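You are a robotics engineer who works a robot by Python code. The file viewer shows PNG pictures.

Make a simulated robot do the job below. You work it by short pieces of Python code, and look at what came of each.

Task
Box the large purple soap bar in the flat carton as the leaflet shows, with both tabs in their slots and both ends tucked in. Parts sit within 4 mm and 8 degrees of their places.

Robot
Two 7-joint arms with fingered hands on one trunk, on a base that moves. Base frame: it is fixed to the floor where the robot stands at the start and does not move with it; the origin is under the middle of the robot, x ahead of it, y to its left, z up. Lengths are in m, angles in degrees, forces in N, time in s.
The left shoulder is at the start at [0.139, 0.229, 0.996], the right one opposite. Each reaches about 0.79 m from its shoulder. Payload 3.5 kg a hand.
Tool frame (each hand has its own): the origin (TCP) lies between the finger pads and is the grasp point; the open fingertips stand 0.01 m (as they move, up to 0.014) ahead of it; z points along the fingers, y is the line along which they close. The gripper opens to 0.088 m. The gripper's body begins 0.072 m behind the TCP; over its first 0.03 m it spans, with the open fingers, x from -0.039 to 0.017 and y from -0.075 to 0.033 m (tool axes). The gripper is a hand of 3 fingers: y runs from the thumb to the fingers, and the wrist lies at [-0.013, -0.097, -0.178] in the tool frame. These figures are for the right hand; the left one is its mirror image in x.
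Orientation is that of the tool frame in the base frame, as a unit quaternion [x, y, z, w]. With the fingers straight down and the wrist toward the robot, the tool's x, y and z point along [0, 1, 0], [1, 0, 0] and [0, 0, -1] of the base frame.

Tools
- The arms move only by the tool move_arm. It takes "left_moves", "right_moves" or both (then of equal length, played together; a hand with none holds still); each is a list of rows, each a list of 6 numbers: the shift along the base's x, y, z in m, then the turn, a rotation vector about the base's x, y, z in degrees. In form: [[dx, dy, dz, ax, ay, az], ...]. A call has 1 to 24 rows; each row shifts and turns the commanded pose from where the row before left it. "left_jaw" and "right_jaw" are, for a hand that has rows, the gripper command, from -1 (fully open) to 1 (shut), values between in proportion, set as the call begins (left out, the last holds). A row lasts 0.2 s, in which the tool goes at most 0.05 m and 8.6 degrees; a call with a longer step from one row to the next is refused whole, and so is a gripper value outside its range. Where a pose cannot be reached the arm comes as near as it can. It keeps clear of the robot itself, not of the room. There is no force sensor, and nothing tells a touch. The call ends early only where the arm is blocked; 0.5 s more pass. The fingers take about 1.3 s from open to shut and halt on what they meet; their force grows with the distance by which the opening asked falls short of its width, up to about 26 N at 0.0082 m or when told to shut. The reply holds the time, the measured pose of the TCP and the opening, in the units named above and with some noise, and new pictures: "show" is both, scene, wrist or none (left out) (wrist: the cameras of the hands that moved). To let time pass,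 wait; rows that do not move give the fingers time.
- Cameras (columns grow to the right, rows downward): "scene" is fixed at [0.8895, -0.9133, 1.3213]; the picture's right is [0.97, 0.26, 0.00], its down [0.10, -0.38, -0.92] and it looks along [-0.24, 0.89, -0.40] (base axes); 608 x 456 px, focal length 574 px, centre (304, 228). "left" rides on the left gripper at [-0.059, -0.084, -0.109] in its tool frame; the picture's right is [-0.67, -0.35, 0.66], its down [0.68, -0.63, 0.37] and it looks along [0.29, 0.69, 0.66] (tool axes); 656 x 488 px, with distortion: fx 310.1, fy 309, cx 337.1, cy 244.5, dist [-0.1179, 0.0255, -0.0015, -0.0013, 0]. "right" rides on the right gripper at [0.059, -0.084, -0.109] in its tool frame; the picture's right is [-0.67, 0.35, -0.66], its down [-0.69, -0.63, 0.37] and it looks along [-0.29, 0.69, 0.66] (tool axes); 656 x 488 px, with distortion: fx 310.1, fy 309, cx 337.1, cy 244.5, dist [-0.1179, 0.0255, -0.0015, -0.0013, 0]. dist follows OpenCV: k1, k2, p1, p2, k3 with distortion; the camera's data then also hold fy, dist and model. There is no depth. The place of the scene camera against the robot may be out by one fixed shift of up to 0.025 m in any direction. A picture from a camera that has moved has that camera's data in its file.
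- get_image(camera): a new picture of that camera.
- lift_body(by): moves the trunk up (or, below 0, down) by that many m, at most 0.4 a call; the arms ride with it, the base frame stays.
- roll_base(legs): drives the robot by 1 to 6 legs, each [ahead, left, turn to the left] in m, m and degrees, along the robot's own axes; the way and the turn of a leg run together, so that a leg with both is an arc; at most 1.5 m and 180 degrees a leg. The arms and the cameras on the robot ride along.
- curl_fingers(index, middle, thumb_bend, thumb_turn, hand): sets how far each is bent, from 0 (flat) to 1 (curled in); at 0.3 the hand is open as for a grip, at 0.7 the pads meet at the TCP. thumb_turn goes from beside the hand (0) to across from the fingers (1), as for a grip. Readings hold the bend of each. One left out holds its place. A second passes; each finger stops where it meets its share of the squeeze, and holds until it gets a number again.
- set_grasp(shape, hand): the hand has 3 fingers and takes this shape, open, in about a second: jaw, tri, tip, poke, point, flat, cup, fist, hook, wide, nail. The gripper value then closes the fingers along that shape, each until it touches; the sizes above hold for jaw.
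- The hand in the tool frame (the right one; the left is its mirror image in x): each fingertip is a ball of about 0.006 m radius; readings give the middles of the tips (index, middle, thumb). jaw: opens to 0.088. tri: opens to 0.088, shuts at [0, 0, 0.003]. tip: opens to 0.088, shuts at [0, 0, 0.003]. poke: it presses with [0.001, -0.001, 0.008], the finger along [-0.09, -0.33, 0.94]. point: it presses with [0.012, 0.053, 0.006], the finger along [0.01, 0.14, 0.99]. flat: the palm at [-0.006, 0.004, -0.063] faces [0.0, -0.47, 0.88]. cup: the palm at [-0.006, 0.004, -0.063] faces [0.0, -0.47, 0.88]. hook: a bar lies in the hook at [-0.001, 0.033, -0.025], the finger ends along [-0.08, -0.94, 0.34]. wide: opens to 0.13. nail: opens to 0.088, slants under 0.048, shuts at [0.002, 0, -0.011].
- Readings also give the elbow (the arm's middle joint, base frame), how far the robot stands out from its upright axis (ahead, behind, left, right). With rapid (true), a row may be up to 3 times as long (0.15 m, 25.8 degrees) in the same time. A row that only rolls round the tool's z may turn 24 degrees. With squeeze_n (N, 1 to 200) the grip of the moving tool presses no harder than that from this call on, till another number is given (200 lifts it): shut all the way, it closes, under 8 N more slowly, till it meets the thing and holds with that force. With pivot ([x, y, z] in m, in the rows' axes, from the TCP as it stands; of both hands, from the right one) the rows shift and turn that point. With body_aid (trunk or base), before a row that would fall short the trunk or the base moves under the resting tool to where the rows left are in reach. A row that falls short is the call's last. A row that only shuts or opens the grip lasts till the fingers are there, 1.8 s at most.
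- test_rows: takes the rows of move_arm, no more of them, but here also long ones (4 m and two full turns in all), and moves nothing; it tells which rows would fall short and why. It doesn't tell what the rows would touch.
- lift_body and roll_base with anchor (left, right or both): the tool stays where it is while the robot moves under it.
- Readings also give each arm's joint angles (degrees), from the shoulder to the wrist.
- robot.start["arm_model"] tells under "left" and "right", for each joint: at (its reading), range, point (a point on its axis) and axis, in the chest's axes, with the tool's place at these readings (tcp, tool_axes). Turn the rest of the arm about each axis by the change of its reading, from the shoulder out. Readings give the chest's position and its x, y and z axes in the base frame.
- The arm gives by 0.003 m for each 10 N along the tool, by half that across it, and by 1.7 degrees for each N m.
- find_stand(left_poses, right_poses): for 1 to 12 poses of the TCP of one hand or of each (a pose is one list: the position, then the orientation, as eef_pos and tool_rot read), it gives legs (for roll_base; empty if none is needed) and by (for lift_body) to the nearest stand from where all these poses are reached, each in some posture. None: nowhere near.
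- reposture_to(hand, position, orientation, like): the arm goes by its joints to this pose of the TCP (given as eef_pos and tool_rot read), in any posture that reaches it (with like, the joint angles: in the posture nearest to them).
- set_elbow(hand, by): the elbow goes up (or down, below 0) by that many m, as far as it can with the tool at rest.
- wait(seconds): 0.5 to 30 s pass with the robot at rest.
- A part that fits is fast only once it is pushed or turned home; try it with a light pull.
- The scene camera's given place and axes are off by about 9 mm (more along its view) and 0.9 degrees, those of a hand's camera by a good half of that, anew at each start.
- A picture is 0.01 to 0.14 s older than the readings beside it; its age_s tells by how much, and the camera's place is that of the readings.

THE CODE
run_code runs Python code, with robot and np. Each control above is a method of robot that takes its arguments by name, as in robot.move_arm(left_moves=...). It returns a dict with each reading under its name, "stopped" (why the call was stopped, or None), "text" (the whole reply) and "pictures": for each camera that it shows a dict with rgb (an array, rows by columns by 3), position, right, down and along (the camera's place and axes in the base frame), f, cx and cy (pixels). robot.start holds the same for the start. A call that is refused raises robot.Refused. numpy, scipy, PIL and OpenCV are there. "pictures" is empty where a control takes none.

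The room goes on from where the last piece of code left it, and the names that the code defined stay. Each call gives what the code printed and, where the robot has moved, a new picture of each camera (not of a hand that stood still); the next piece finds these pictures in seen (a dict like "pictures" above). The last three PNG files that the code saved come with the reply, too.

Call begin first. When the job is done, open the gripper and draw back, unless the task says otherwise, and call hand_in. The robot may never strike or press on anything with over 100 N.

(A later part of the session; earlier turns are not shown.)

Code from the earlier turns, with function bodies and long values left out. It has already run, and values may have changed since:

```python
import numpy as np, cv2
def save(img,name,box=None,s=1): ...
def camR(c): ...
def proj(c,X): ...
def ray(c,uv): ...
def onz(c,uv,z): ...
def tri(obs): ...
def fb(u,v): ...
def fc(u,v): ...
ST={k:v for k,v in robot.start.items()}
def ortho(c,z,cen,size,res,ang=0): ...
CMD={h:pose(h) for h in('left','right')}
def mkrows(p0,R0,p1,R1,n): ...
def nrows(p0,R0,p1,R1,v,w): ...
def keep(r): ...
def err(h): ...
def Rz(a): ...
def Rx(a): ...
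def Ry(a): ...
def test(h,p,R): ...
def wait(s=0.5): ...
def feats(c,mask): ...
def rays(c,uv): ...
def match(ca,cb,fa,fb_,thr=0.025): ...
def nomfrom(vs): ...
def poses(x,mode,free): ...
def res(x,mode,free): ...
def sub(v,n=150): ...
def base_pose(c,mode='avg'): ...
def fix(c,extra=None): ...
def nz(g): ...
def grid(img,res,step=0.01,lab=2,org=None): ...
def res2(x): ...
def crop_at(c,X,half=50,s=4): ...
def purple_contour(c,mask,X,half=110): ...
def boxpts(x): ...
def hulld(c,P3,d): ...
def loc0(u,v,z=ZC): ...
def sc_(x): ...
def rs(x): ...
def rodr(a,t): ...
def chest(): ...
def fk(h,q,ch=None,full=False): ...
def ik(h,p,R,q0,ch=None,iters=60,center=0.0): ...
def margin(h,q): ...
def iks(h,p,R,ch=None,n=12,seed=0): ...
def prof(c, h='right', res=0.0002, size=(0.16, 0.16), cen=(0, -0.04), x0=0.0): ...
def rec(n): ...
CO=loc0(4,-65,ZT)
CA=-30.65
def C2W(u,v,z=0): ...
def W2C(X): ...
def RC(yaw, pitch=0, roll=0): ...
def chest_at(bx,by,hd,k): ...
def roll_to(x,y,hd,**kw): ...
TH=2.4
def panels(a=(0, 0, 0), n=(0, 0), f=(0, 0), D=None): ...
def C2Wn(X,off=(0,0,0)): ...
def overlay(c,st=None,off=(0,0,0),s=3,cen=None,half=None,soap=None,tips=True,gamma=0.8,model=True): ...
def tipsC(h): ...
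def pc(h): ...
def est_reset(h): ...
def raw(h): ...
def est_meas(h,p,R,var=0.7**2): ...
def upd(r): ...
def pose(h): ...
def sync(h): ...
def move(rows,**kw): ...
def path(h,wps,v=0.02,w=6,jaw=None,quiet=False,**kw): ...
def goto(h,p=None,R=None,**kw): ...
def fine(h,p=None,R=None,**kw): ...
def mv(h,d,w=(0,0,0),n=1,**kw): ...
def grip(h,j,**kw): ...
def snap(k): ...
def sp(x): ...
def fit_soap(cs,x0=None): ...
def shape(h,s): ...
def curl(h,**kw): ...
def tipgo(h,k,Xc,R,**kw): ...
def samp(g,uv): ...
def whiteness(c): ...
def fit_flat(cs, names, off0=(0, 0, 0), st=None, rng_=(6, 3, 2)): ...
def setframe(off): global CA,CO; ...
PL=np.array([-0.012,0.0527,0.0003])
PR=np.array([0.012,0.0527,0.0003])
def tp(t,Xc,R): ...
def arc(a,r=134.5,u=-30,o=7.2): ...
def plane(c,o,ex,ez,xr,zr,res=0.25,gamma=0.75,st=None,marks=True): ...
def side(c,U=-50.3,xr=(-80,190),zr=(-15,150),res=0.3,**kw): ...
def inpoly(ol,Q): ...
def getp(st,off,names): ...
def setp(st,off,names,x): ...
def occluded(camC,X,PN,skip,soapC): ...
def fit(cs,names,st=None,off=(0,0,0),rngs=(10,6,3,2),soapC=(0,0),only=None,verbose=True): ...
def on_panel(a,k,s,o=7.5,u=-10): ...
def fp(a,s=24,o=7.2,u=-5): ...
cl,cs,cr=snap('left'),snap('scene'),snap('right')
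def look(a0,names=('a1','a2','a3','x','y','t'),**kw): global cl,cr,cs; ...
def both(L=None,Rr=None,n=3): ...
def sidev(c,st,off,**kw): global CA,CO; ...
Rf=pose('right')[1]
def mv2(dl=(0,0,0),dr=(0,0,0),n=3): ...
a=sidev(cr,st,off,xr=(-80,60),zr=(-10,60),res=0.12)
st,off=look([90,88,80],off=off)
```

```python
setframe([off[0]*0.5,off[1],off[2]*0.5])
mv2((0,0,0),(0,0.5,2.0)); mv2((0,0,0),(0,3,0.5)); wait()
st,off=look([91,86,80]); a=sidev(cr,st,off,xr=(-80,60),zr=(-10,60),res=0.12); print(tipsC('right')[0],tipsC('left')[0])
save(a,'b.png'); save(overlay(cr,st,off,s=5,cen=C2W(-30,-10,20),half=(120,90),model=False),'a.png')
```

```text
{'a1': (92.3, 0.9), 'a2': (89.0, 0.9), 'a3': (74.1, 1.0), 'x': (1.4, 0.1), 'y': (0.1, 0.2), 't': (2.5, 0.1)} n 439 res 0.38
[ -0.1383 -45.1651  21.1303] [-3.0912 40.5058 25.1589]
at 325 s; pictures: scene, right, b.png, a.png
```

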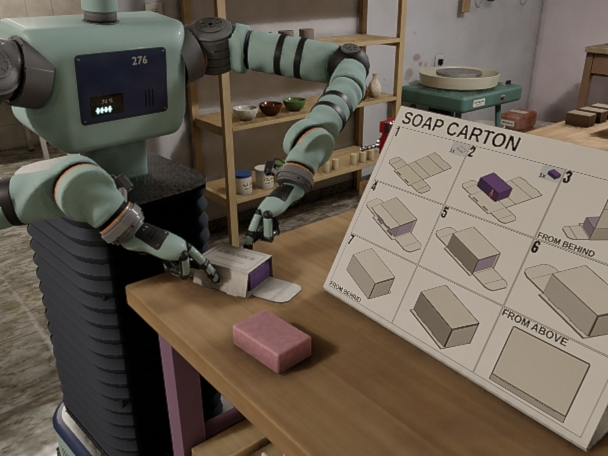

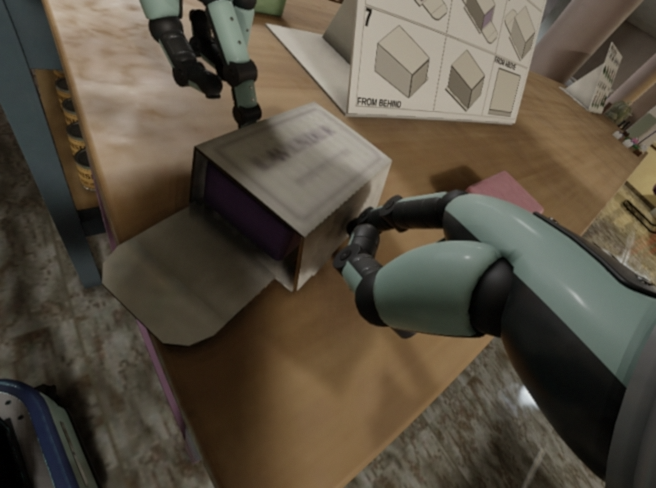

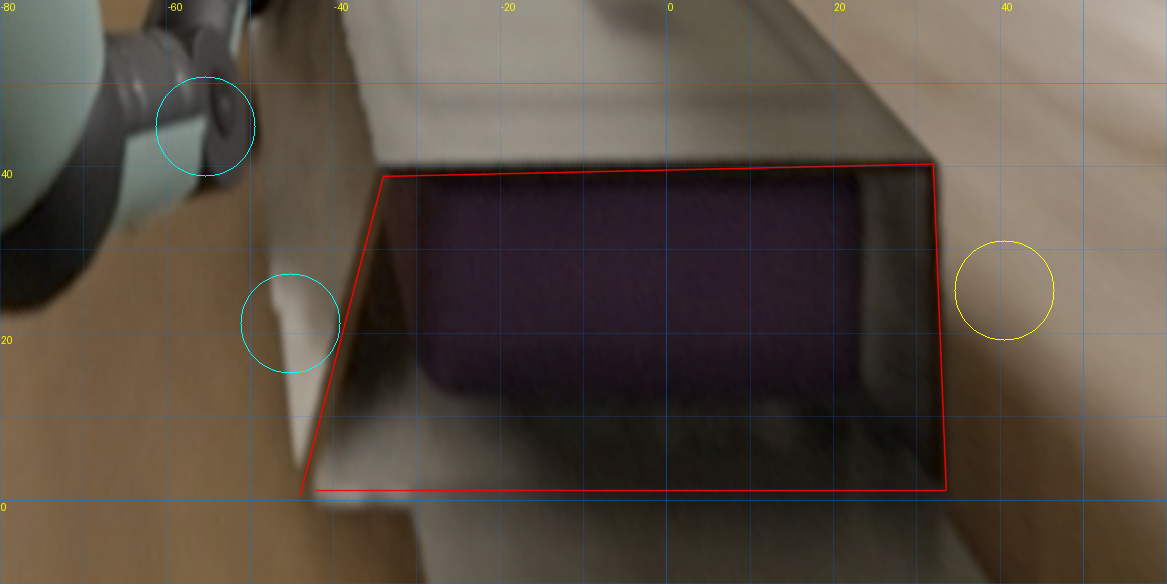

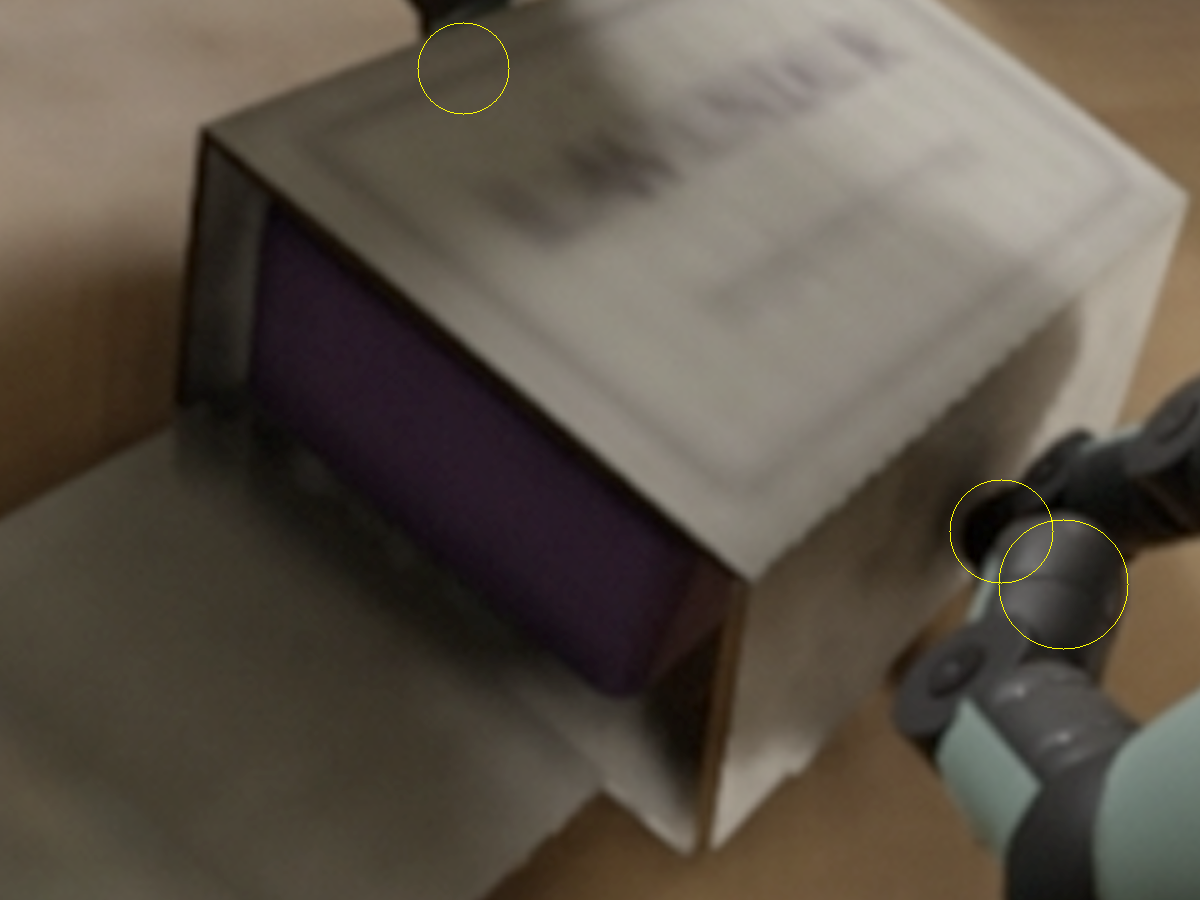

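```python
setframe(off); STATE=st
mv('right',(0,-3,0),n=2)
p,R=pose('left'); t0=W2C(p+R.apply(PL)); print(t0,tipsC('left')[0])
Rl2=RC(-90,-22)
print(test('left',*tp(PL,(0,42,25),Rl2)))
path('left',[tp(PL,(t0[0],t0[1]+1.5,25),RC(-90,-5)),tp(PL,(t0[0],42.5,25),Rl2)],v=0.01,w=4); wait()
st,off=look([91,90,73]); a=sidev(cr,st,off,xr=(-80,60),zr=(-10,60),res=0.12); print(tipsC('right')[0],tipsC('left')[0])
save(a,'b.png'); save(overlay(cr,st,off,s=5,cen=C2W(-20,0,30),half=(120,100),model=False),'a.png')
```

```text
[-3.3062 39.3886 25.1883] [-2.7836 38.822  25.3146]
every row is in reach
left fingertips at the last pose, as now bent (base frame): [[0.581, -0.13, 0.885], [0.609, -0.1, 0.953], [0.582, -0.113, 0.918]]
left C [ 8.8 88.  46.9] raw [ 8.9 87.6 47.1] err [-0.7 -3.2  1.9] [ 0.2  0.1 -0. ] w 0.0805
{'a1': (112.0, 1.0), 'a2': (66.5, 1.3), 'a3': (98.7, 1.4), 'x': (-0.9, 0.1), 'y': (6.4, 0.2), 't': (-3.3, 0.2)} n 360 res 0.34
[ -6.8532 -46.679   22.0848] [-2.2438 38.753  26.9426]
at 329 s; pictures: scene, right, left, b.png, a.png
```

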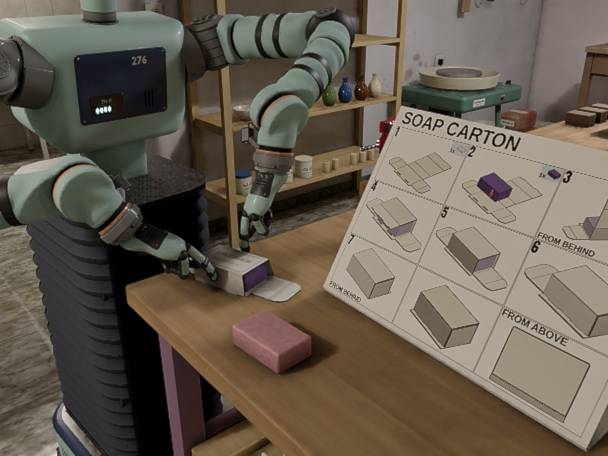

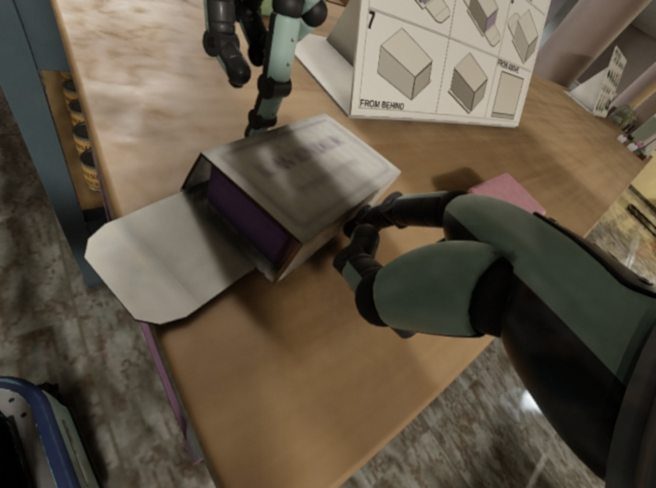

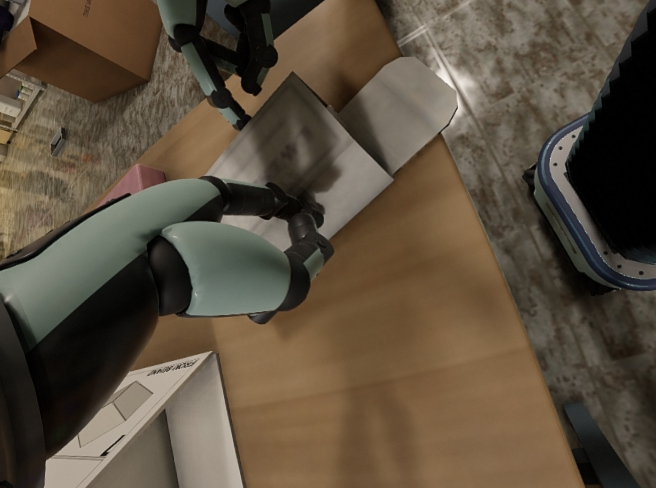

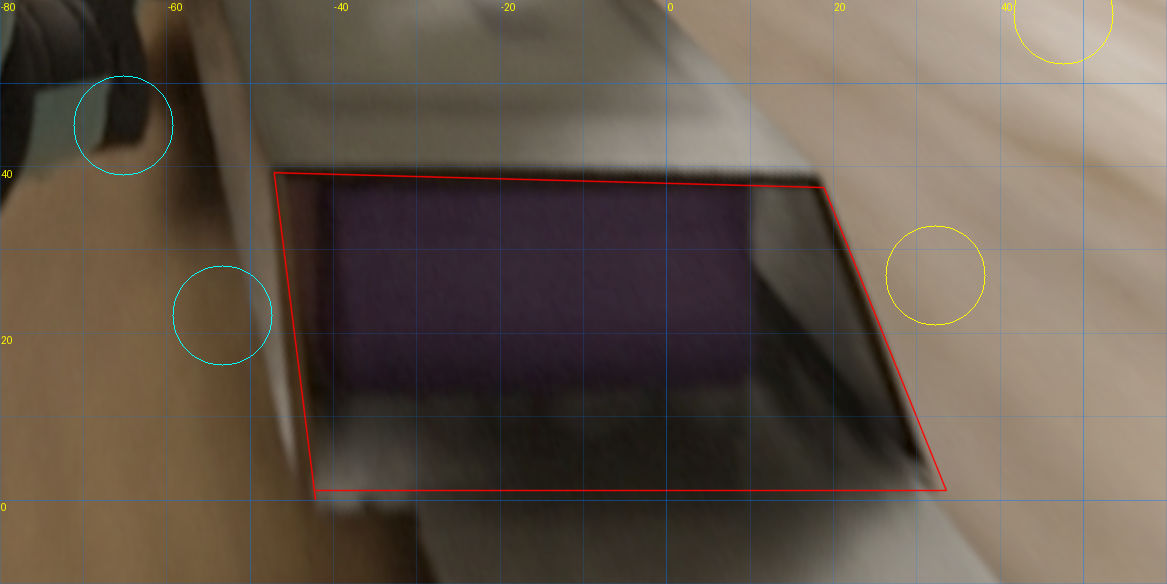

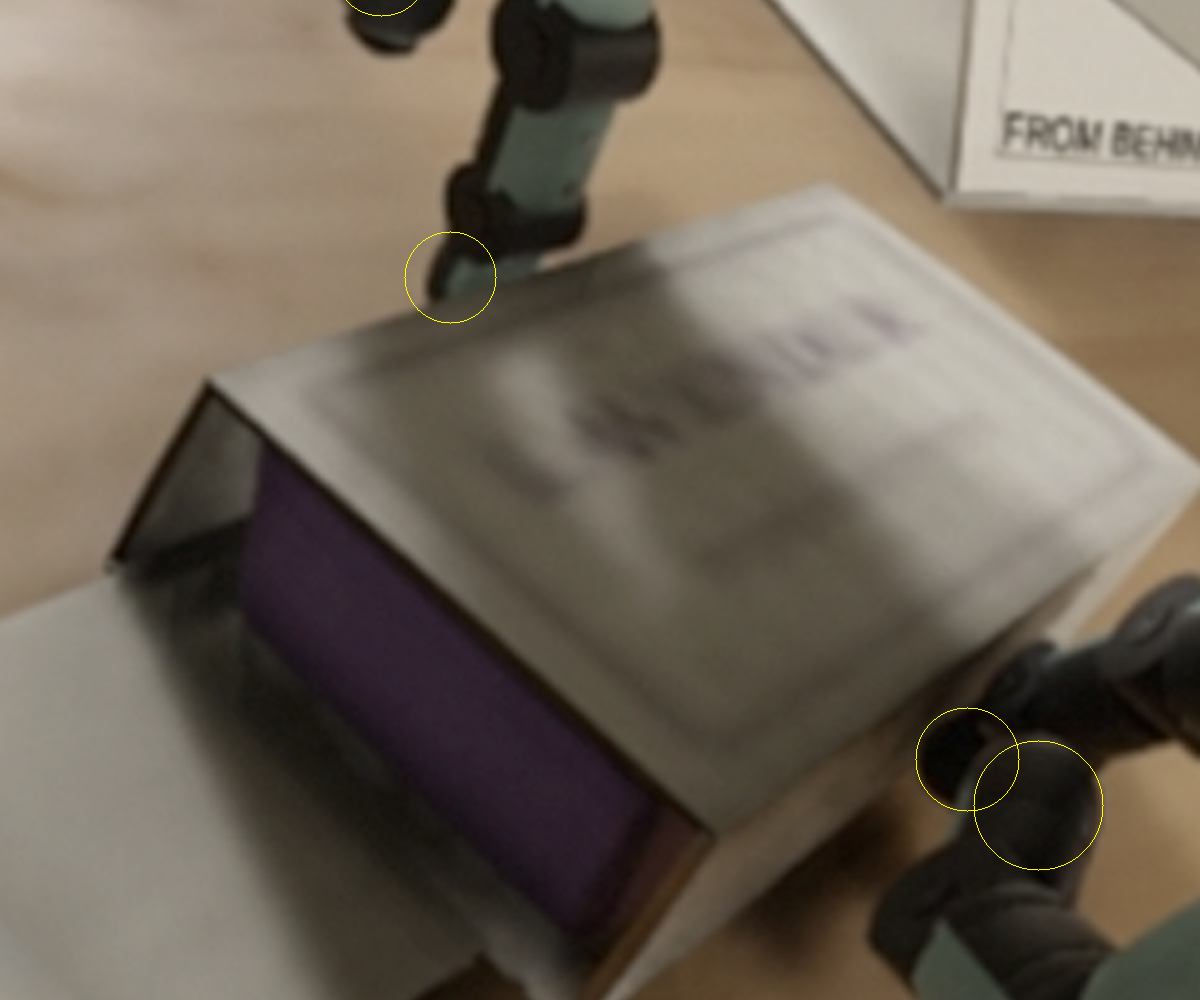

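```python
setframe(off); STATE=st
mv('left',(0,12,0),n=3); mv('left',(0,16,0),n=3)
mv('right',(0,-8,0),n=3); mv('right',(0,-14,0),n=4); mv('right',(0,-20,0),n=4); wait(1.0)
st,off=look([82,66,66],rngs=(16,10,6,3,2),soapC=(0,-10)); print(tipsC('right')[0],tipsC('left')[0])
save(sidev(cr,st,off,xr=(-80,60),zr=(-10,90),res=0.12),'b.png'); save(overlay(cr,st,off,s=4,cen=C2W(-20,0,30),half=(150,120)),'a.png')
```

```text
{'a1': (84.5, 0.6), 'a2': (74.9, 0.7), 'a3': (66.6, 1.1), 'x': (0.5, 0.1), 'y': (3.9, 0.2), 't': (3.0, 0.1)} n 491 res 0.34
[ -2.7912 -90.7177  22.6059] [-4.7421 58.4669 27.5943]
at 336 s; pictures: scene, right, left, b.png, a.png
```

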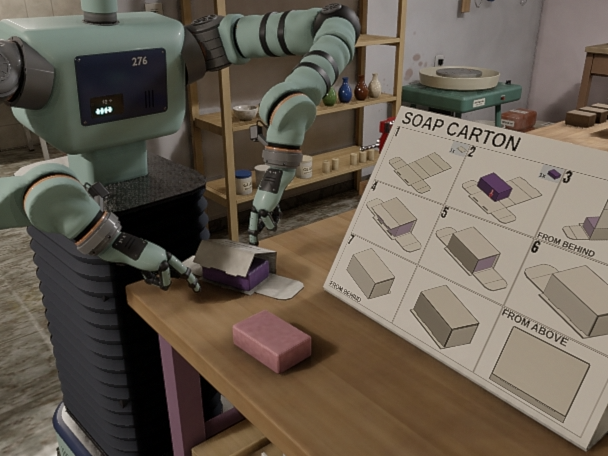

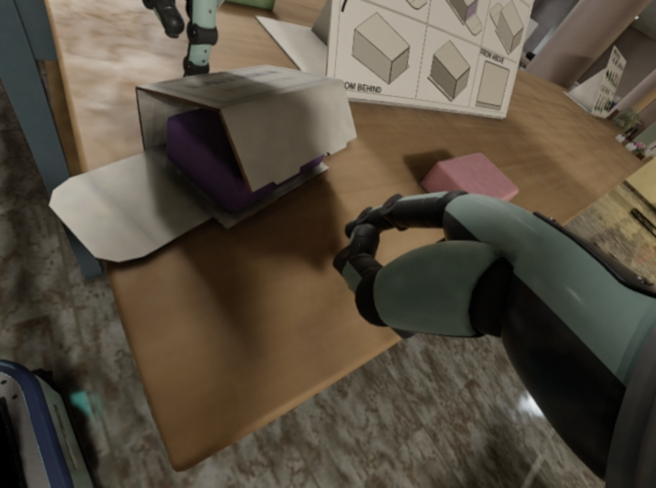

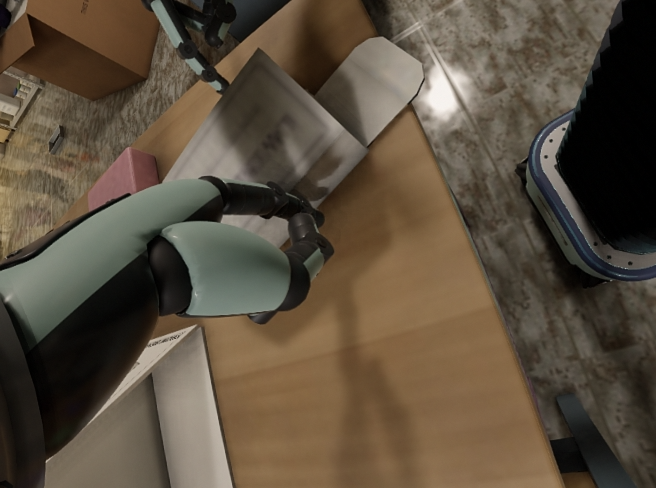

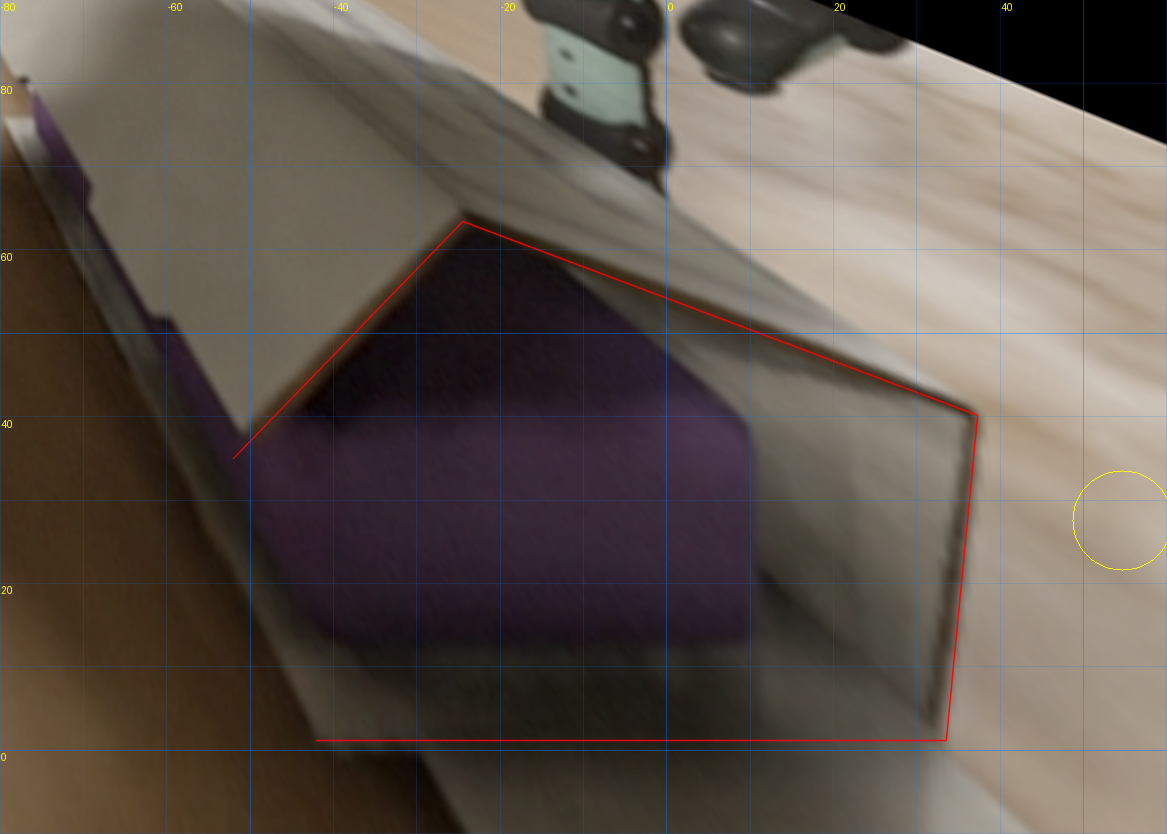

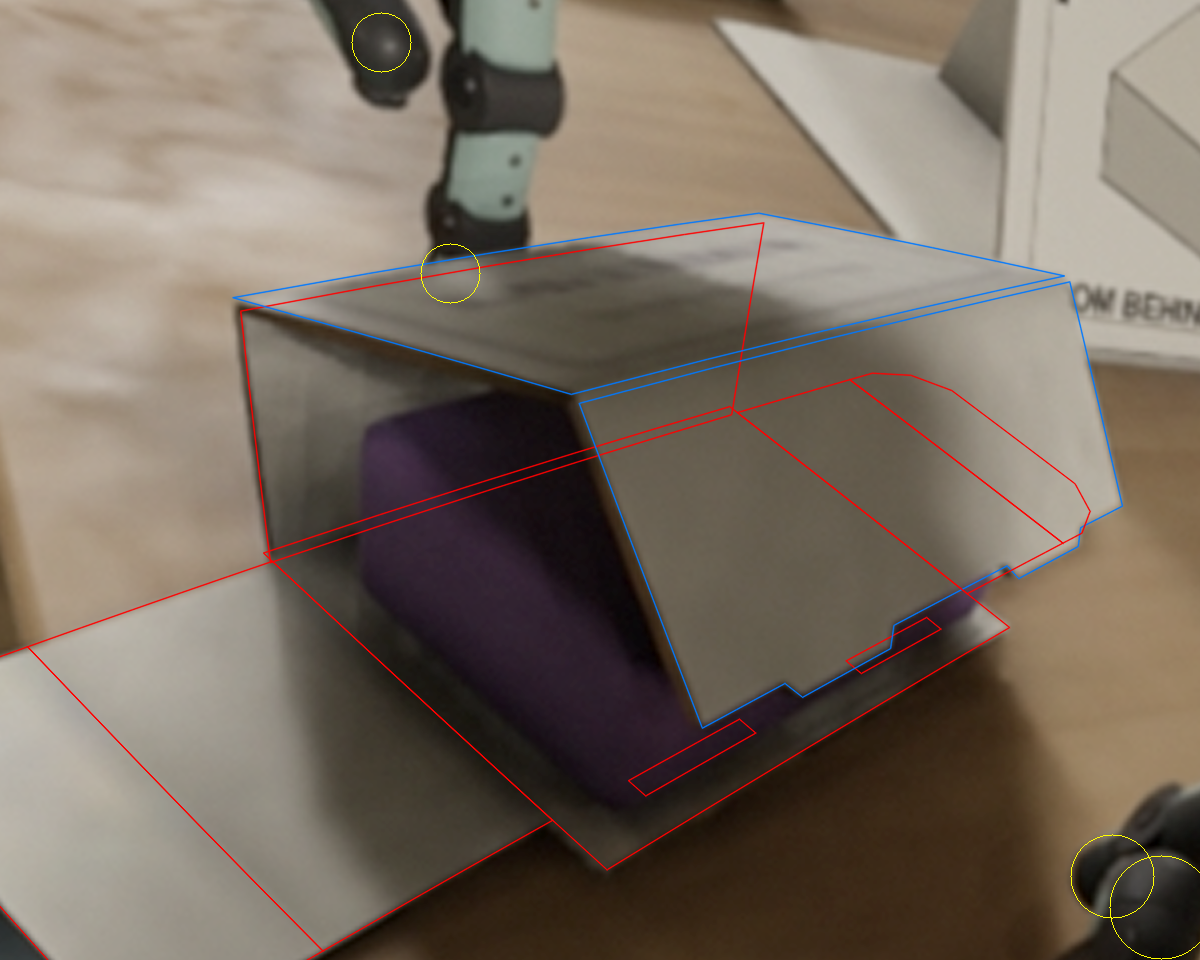

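```python
setframe(off); STATE=st
a=side(cr,U=-45,xr=(-60,50),zr=(-10,50),res=0.12,marks=False)
Rl=RC(-90,5)
path('left',[tp(PL,(0,65,30),Rl)],w=4); path('left',[tp(PL,(0,50,9),Rl)],v=0.01); wait(); snap('left'); path('left',[tp(PL,(0,44,9),Rl)],v=0.004)
print(test('right',C2W(0,-170,60),RC(85,-3)))
path('right',[(C2W(-50,-140,60),None),(C2W(0,-175,60),RC(85,-3))])
shape('right','flat'); wait(); print(ST['right_fingertips'],ST['right_joint angles'],tipsC('right'))
st,off=look(STATE['a'],soapC=(0,-10))
save(a,'b.png'); save(overlay(cr,st,off,s=2),'a.png')
```

```text
left C [ 11.7 117.4  25.2] raw [ 11.5 117.3  24.8] err [-0.3 -0.1 -0.5] [ 0. -0.  0.] w 0.0802
left C [ 12.8 102.8   4.8] raw [ 14.  103.3   4.9] err [0.9 0.1 0.1] [0.1 0.  0. ] w 0.0802
left C [11.6 96.5  4.8] raw [10.1 96.5  5.2] err [-0.4  0.1  0.1] [ 0.1 -0.   0. ] w 0.0802
every row is in reach
right fingertips at the last pose, as now bent (base frame): [[0.54, -0.269, 0.917], [0.539, -0.327, 0.968], [0.528, -0.291, 0.941]]
right C [   0.3 -174.5   58.7] raw [   0.4 -174.4   58.6] err [ 0.4  0.4 -1.3] [ 0.2 -0.1  0.2] w 0.0806
[[0.0098, 0.0805, -0.0207], [-0.0093, 0.0893, -0.0162], [0.0342, 0.0466, -0.039]] [61.7, 48.1, -37.4, 72.8, 133.4, -108.7, -36.5] [[  -2.6244  -92.5189   75.4686]
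 [  17.1272  -85.581    70.545 ]
 [ -29.7035 -123.3203   95.4049]]
{'a1': (83.5, 1.7), 'a2': (76.7, 2.3), 'a3': (64.4, 3.8), 'x': (0.4, 0.1), 'y': (0.3, 0.2), 't': (-0.2, 0.1)} n 442 res 0.28
at 346 s; pictures: scene, right, left, b.png, a.png
```

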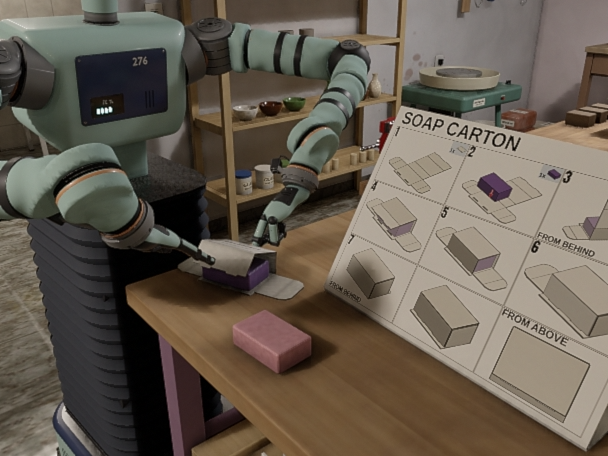

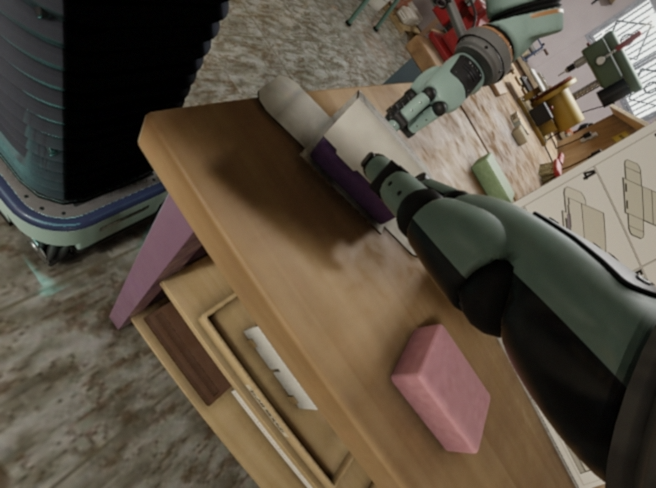

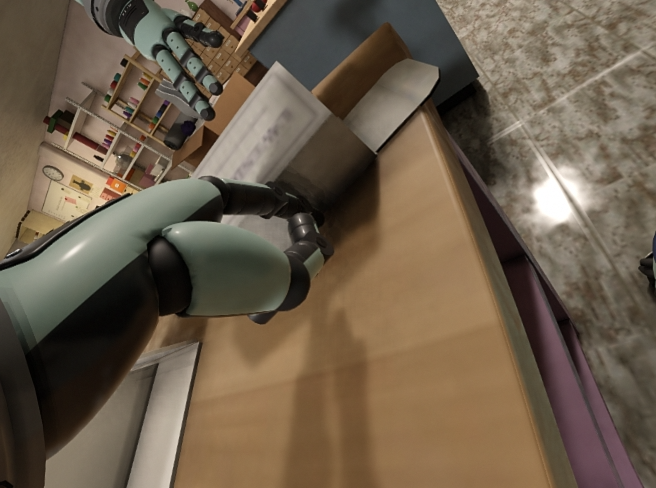

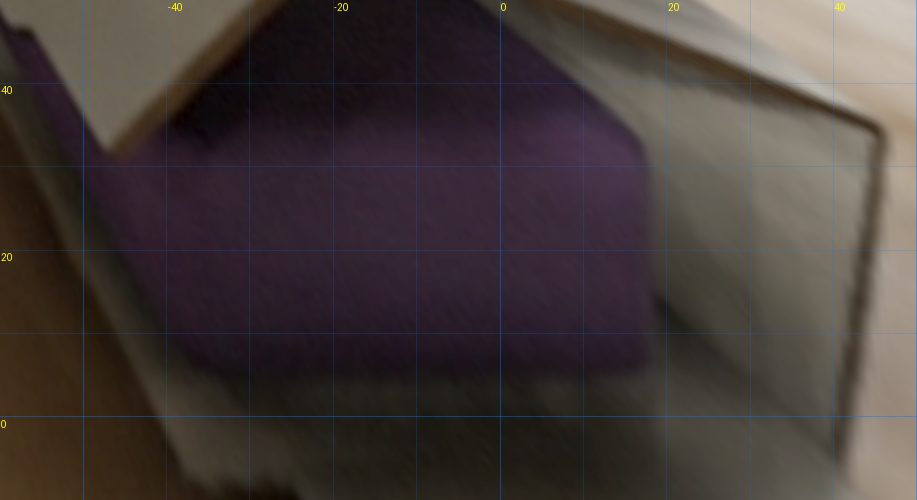

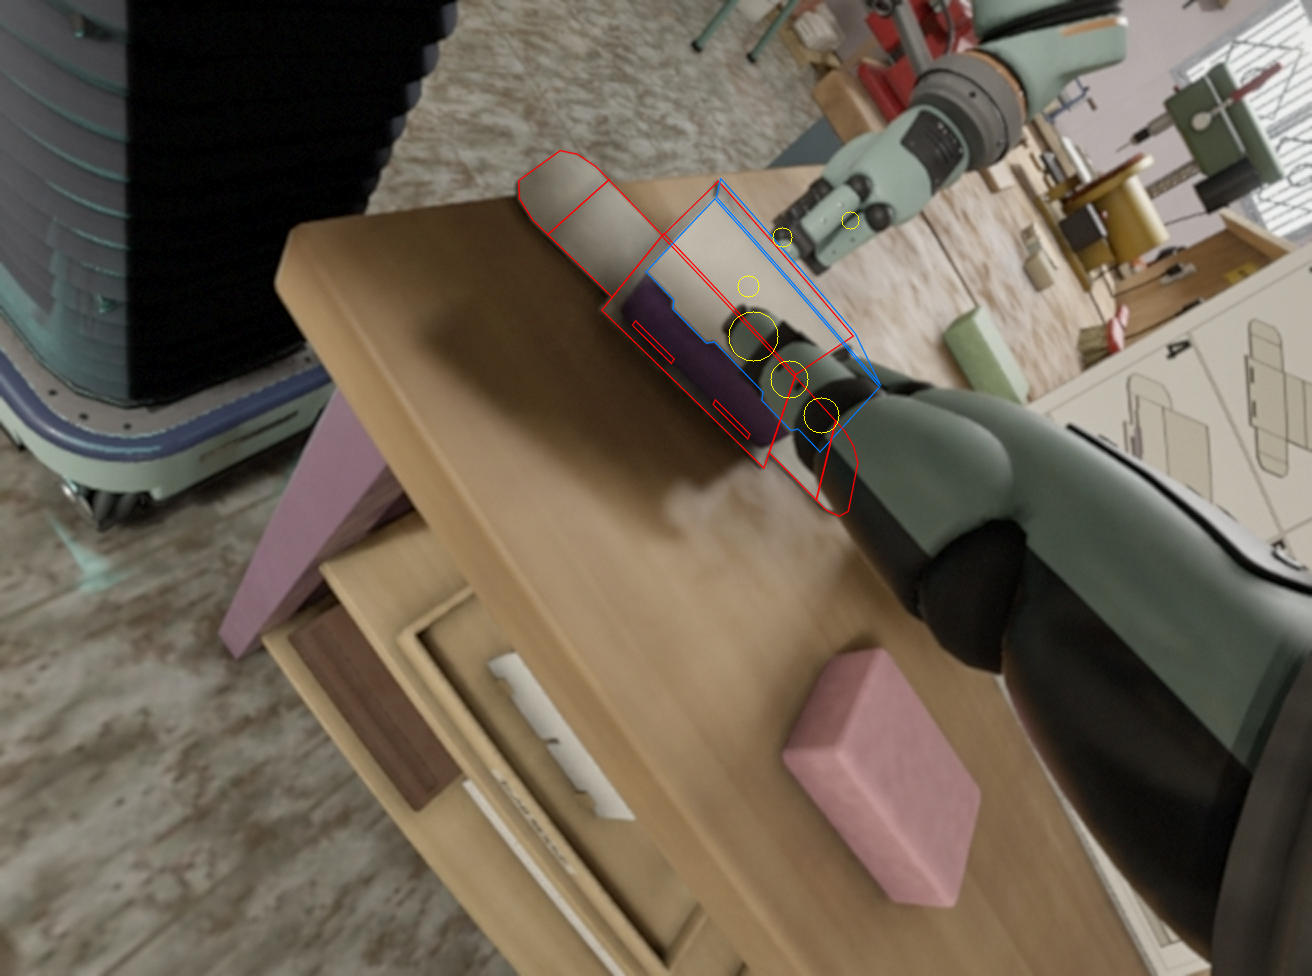

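```python
MD=np.array([-0.0093,0.0893,-0.0162]); Rm=RC(88,-1)
path('right',[tp(MD,(2,-80,14),Rm)],v=0.012); wait(); snap('right')
path('right',[tp(MD,(2,-50,12),Rm)],v=0.008); wait()
path('right',[tp(MD,(2,-38,12),Rm)],v=0.002); wait()
path('right',[tp(MD,(2,-80,14),Rm)],v=0.008); wait()
st,off=look(STATE['a'],soapC=(0,-3))
def soapview(c,off,kind='front'):
    global CO,CA
    keep_=(CO,CA); setframe(off)
    try: return plane(c,(0,0,TH),(1,0,0),(0,1,0),(-65,65),(-55,-5),0.11,marks=False,gamma=0.55)
    finally: CO,CA=keep_
save(np.vstack([soapview(cr,off),soapview(cs,off)]),'b.png'); save(overlay(cs,st,off,s=8,cen=C2W(0,0,20),half=(70,50),soap=np.r_[C2W(off[0],off[1],2.4),CA+off[2],.0894,.055,.03]),'a.png')
```

```text
right C [ -10.1 -169.5   -1.4] raw [  -9.8 -169.8   -2.1] err [ 0.2 -0.4 -0.8] [-0.1  0.1 -0.2] w 0.0806
right C [ -10.5 -139.    -2.7] raw [ -10.6 -138.5   -2.7] err [-0.   0.2 -0. ] [-0.1  0.   0. ] w 0.0806
right C [ -10.5 -127.    -2.1] raw [ -10.6 -126.6   -0.9] err [-0.   0.2  0.5] [-0.  0.  0.] w 0.0806
right C [ -10.2 -168.9   -0.6] raw [  -9.8 -168.3   -0.6] err [0.3 0.2 0. ] [-0.1  0.   0. ] w 0.0806
{'a1': (82.4, 1.3), 'a2': (77.7, 1.8), 'a3': (65.5, 2.6), 'x': (0.1, 0.1), 'y': (0.9, 0.3), 't': (-0.5, 0.2)} n 506 res 0.37
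at 354 s; pictures: scene, right, b.png, a.png
```

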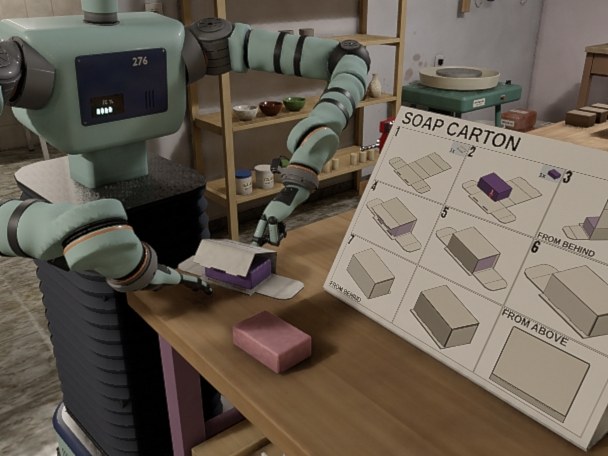

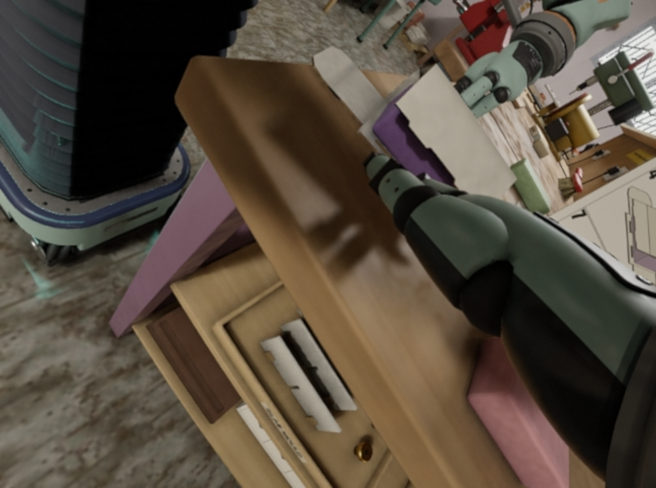

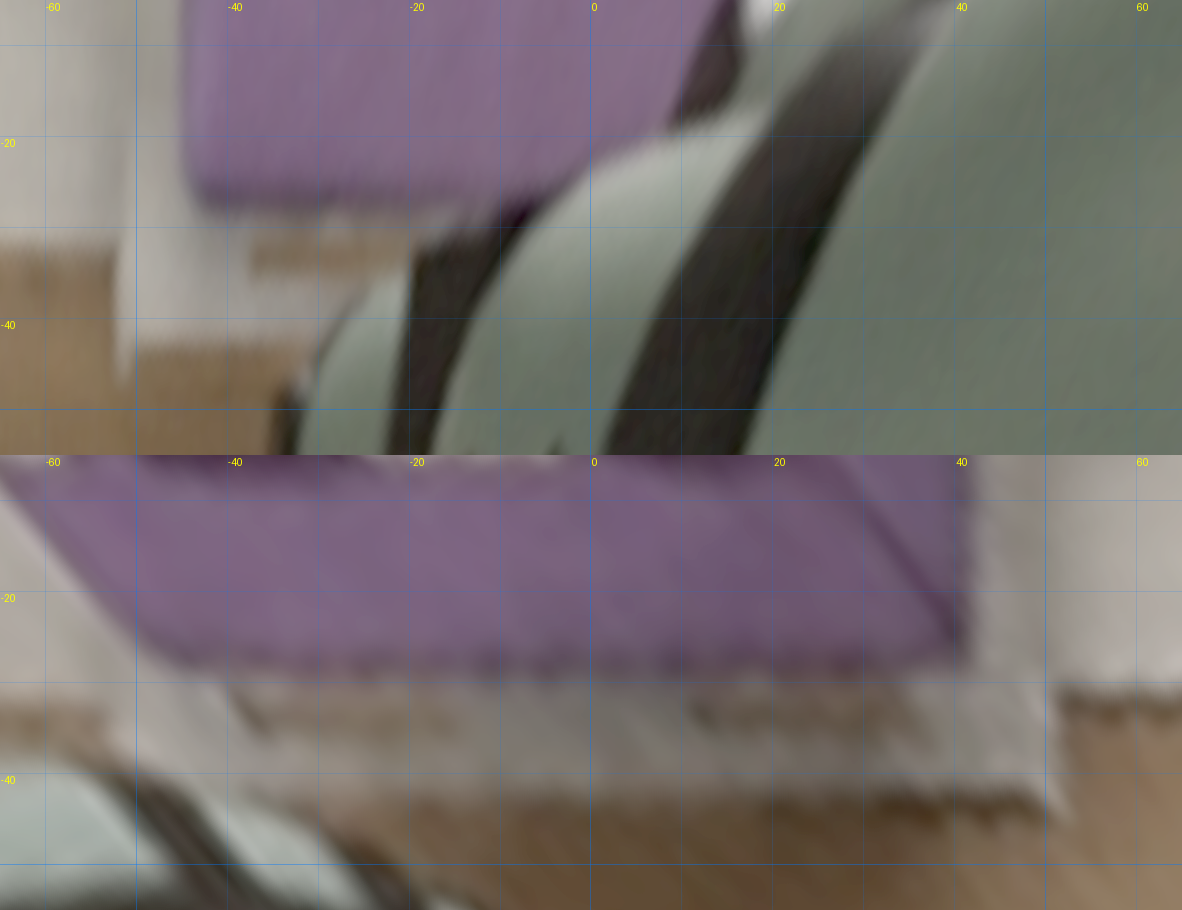

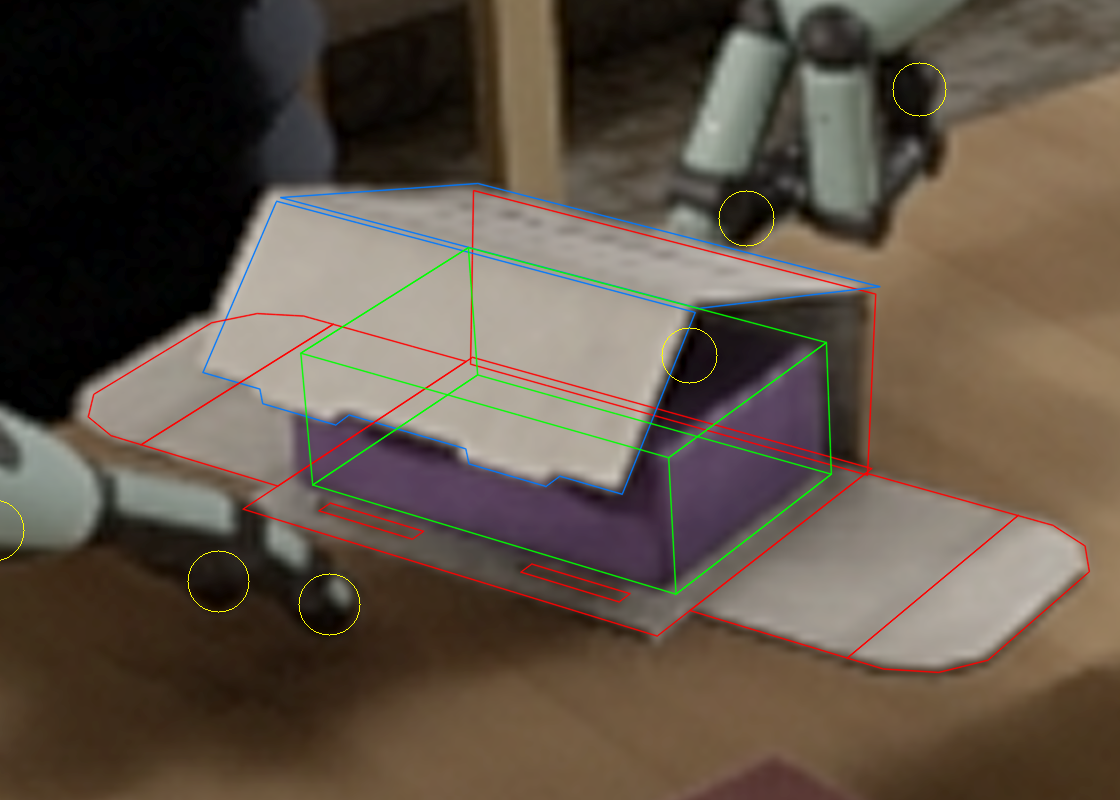

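```python
setframe(off); STATE=st
path('right',[(C2W(-10,-165,50),None),(C2W(-50,-130,60),RC(30,0,12))])
shape('right','point')
Rl=RC(-90,8); Rf=RC(10,0,20)
path('left',[tp(PL,(0,50,10),RC(-90,5)),tp(PL,(0,50,31),Rl)],v=0.008); wait(); snap('left'); path('left',[tp(PL,(0,46,31),Rl)],v=0.004)
path('right',[tp(PR,fp(STATE['a'],s=23,o=25,u=0),Rf)],v=0.015); wait(); snap('right')
path('right',[tp(PR,fp(STATE['a'],s=23,o=9,u=0),Rf)],v=0.006); wait()
st,off=look(STATE['a']); print(tipsC('right')[0],tipsC('left')[0])
save(sidev(cr,st,off,xr=(-80,60),zr=(-10,80),res=0.12),'b.png')
```

```text
right C [ -50.8 -130.7   60.2] raw [ -50.9 -130.8   60.2] err [-0.9 -0.5  0.2] [ 0.  -0.   0.1] w 0.0806
left C [ 11.9 102.2  23.9] raw [ 11.5 102.2  23.8] err [-0.1  0.  -0. ] [ 0.1  0.  -0.1] w 0.0802
left C [12.  98.5 23.7] raw [11.9 99.4 22.8] err [ 0.   0.2 -0.2] [ 0.1  0.  -0. ] w 0.0802
right C [-50.2 -77.2  60. ] raw [-50.4 -76.9  60.2] err [-0.2  0.6  0.3] [-0.1  0.1 -0. ] w 0.0
right C [-49.7 -66.5  48.5] raw [-49.  -67.2  48.2] err [ 0.2 -0.3 -0.1] [-0.   0.1  0. ] w 0.0
{'a1': (83.9, 0.6), 'a2': (75.5, 0.7), 'a3': (66.3, 1.0), 'x': (-0.6, 0.1), 'y': (0.3, 0.2), 't': (0.1, 0.1)} n 513 res 0.3
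[  0.9707 -48.0251  51.6049] [-0.0591 47.0275 32.0473]
at 363 s; pictures: scene, right, left, b.png
```

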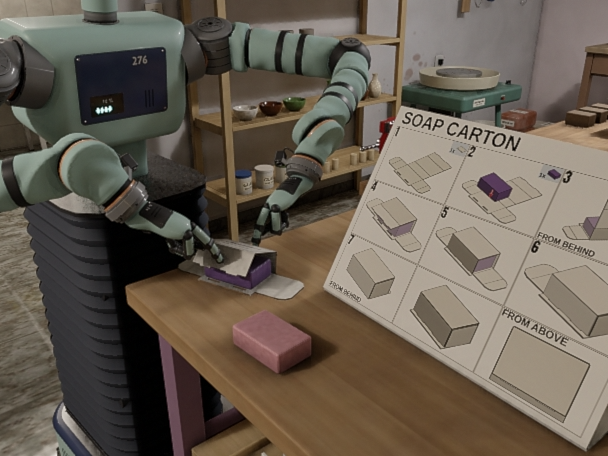

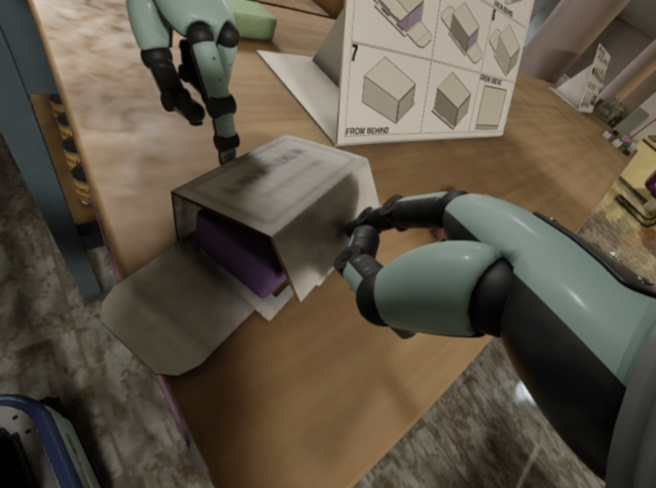

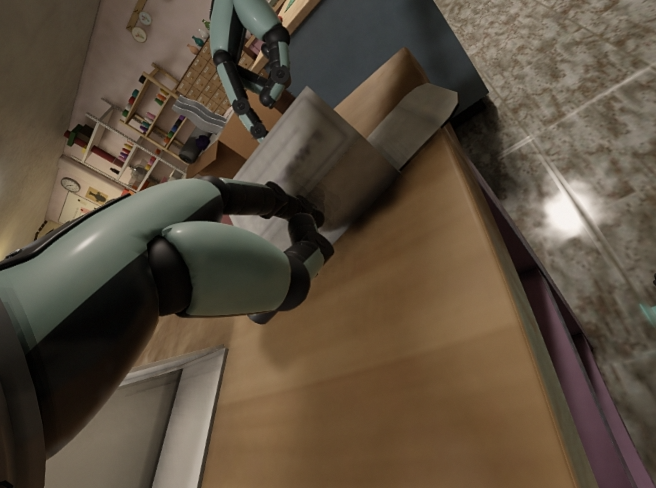

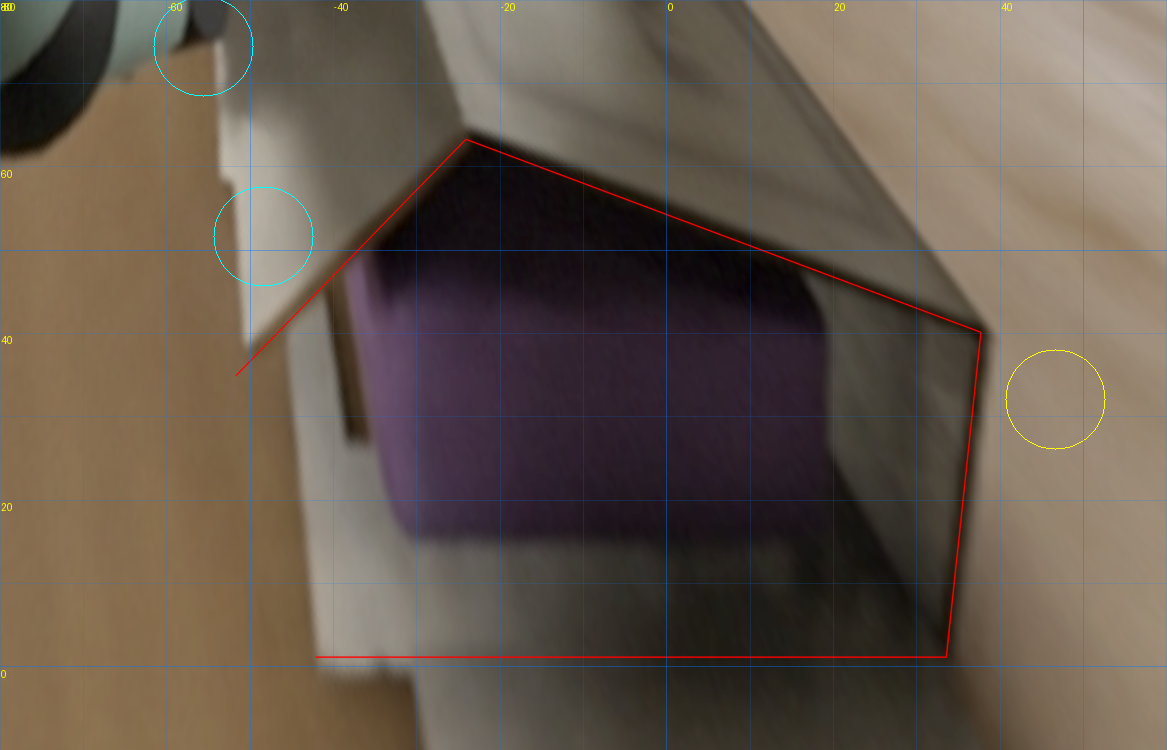

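```python
Rf=pose('right')[1]; Rl=pose('left')[1]
both(tp(PL,(0,44,31),Rl),tp(PR,fp([87,79,67],s=23,o=6.8,u=0),Rf))
both(tp(PL,(0,42.5,31),Rl),tp(PR,fp([89,83,72],s=23,o=6.5,u=0),Rf))
both(tp(PL,(0,41.5,31),Rl),tp(PR,fp([90,84,81],s=22,o=6,u=0),Rf)); wait()
st,off=look([90,86,77]); print(tipsC('right')[0],tipsC('left')[0])
save(sidev(cr,st,off,xr=(-80,60),zr=(-10,60),res=0.12),'b.png');save(overlay(cr,st,off,s=5,cen=C2W(-20,0,30),half=(120,100),model=False),'a.png')
```

```text
{'a1': (86.5, 0.7), 'a2': (87.9, 0.7), 'a3': (76.6, 0.9), 'x': (-0.3, 0.1), 'y': (-0.1, 0.1), 't': (0.3, 0.1)} n 498 res 0.44
[ -0.4601 -43.9726  27.5889] [ 0.4447 42.0628 31.7204]
at 367 s; pictures: scene, right, left, b.png, a.png
```

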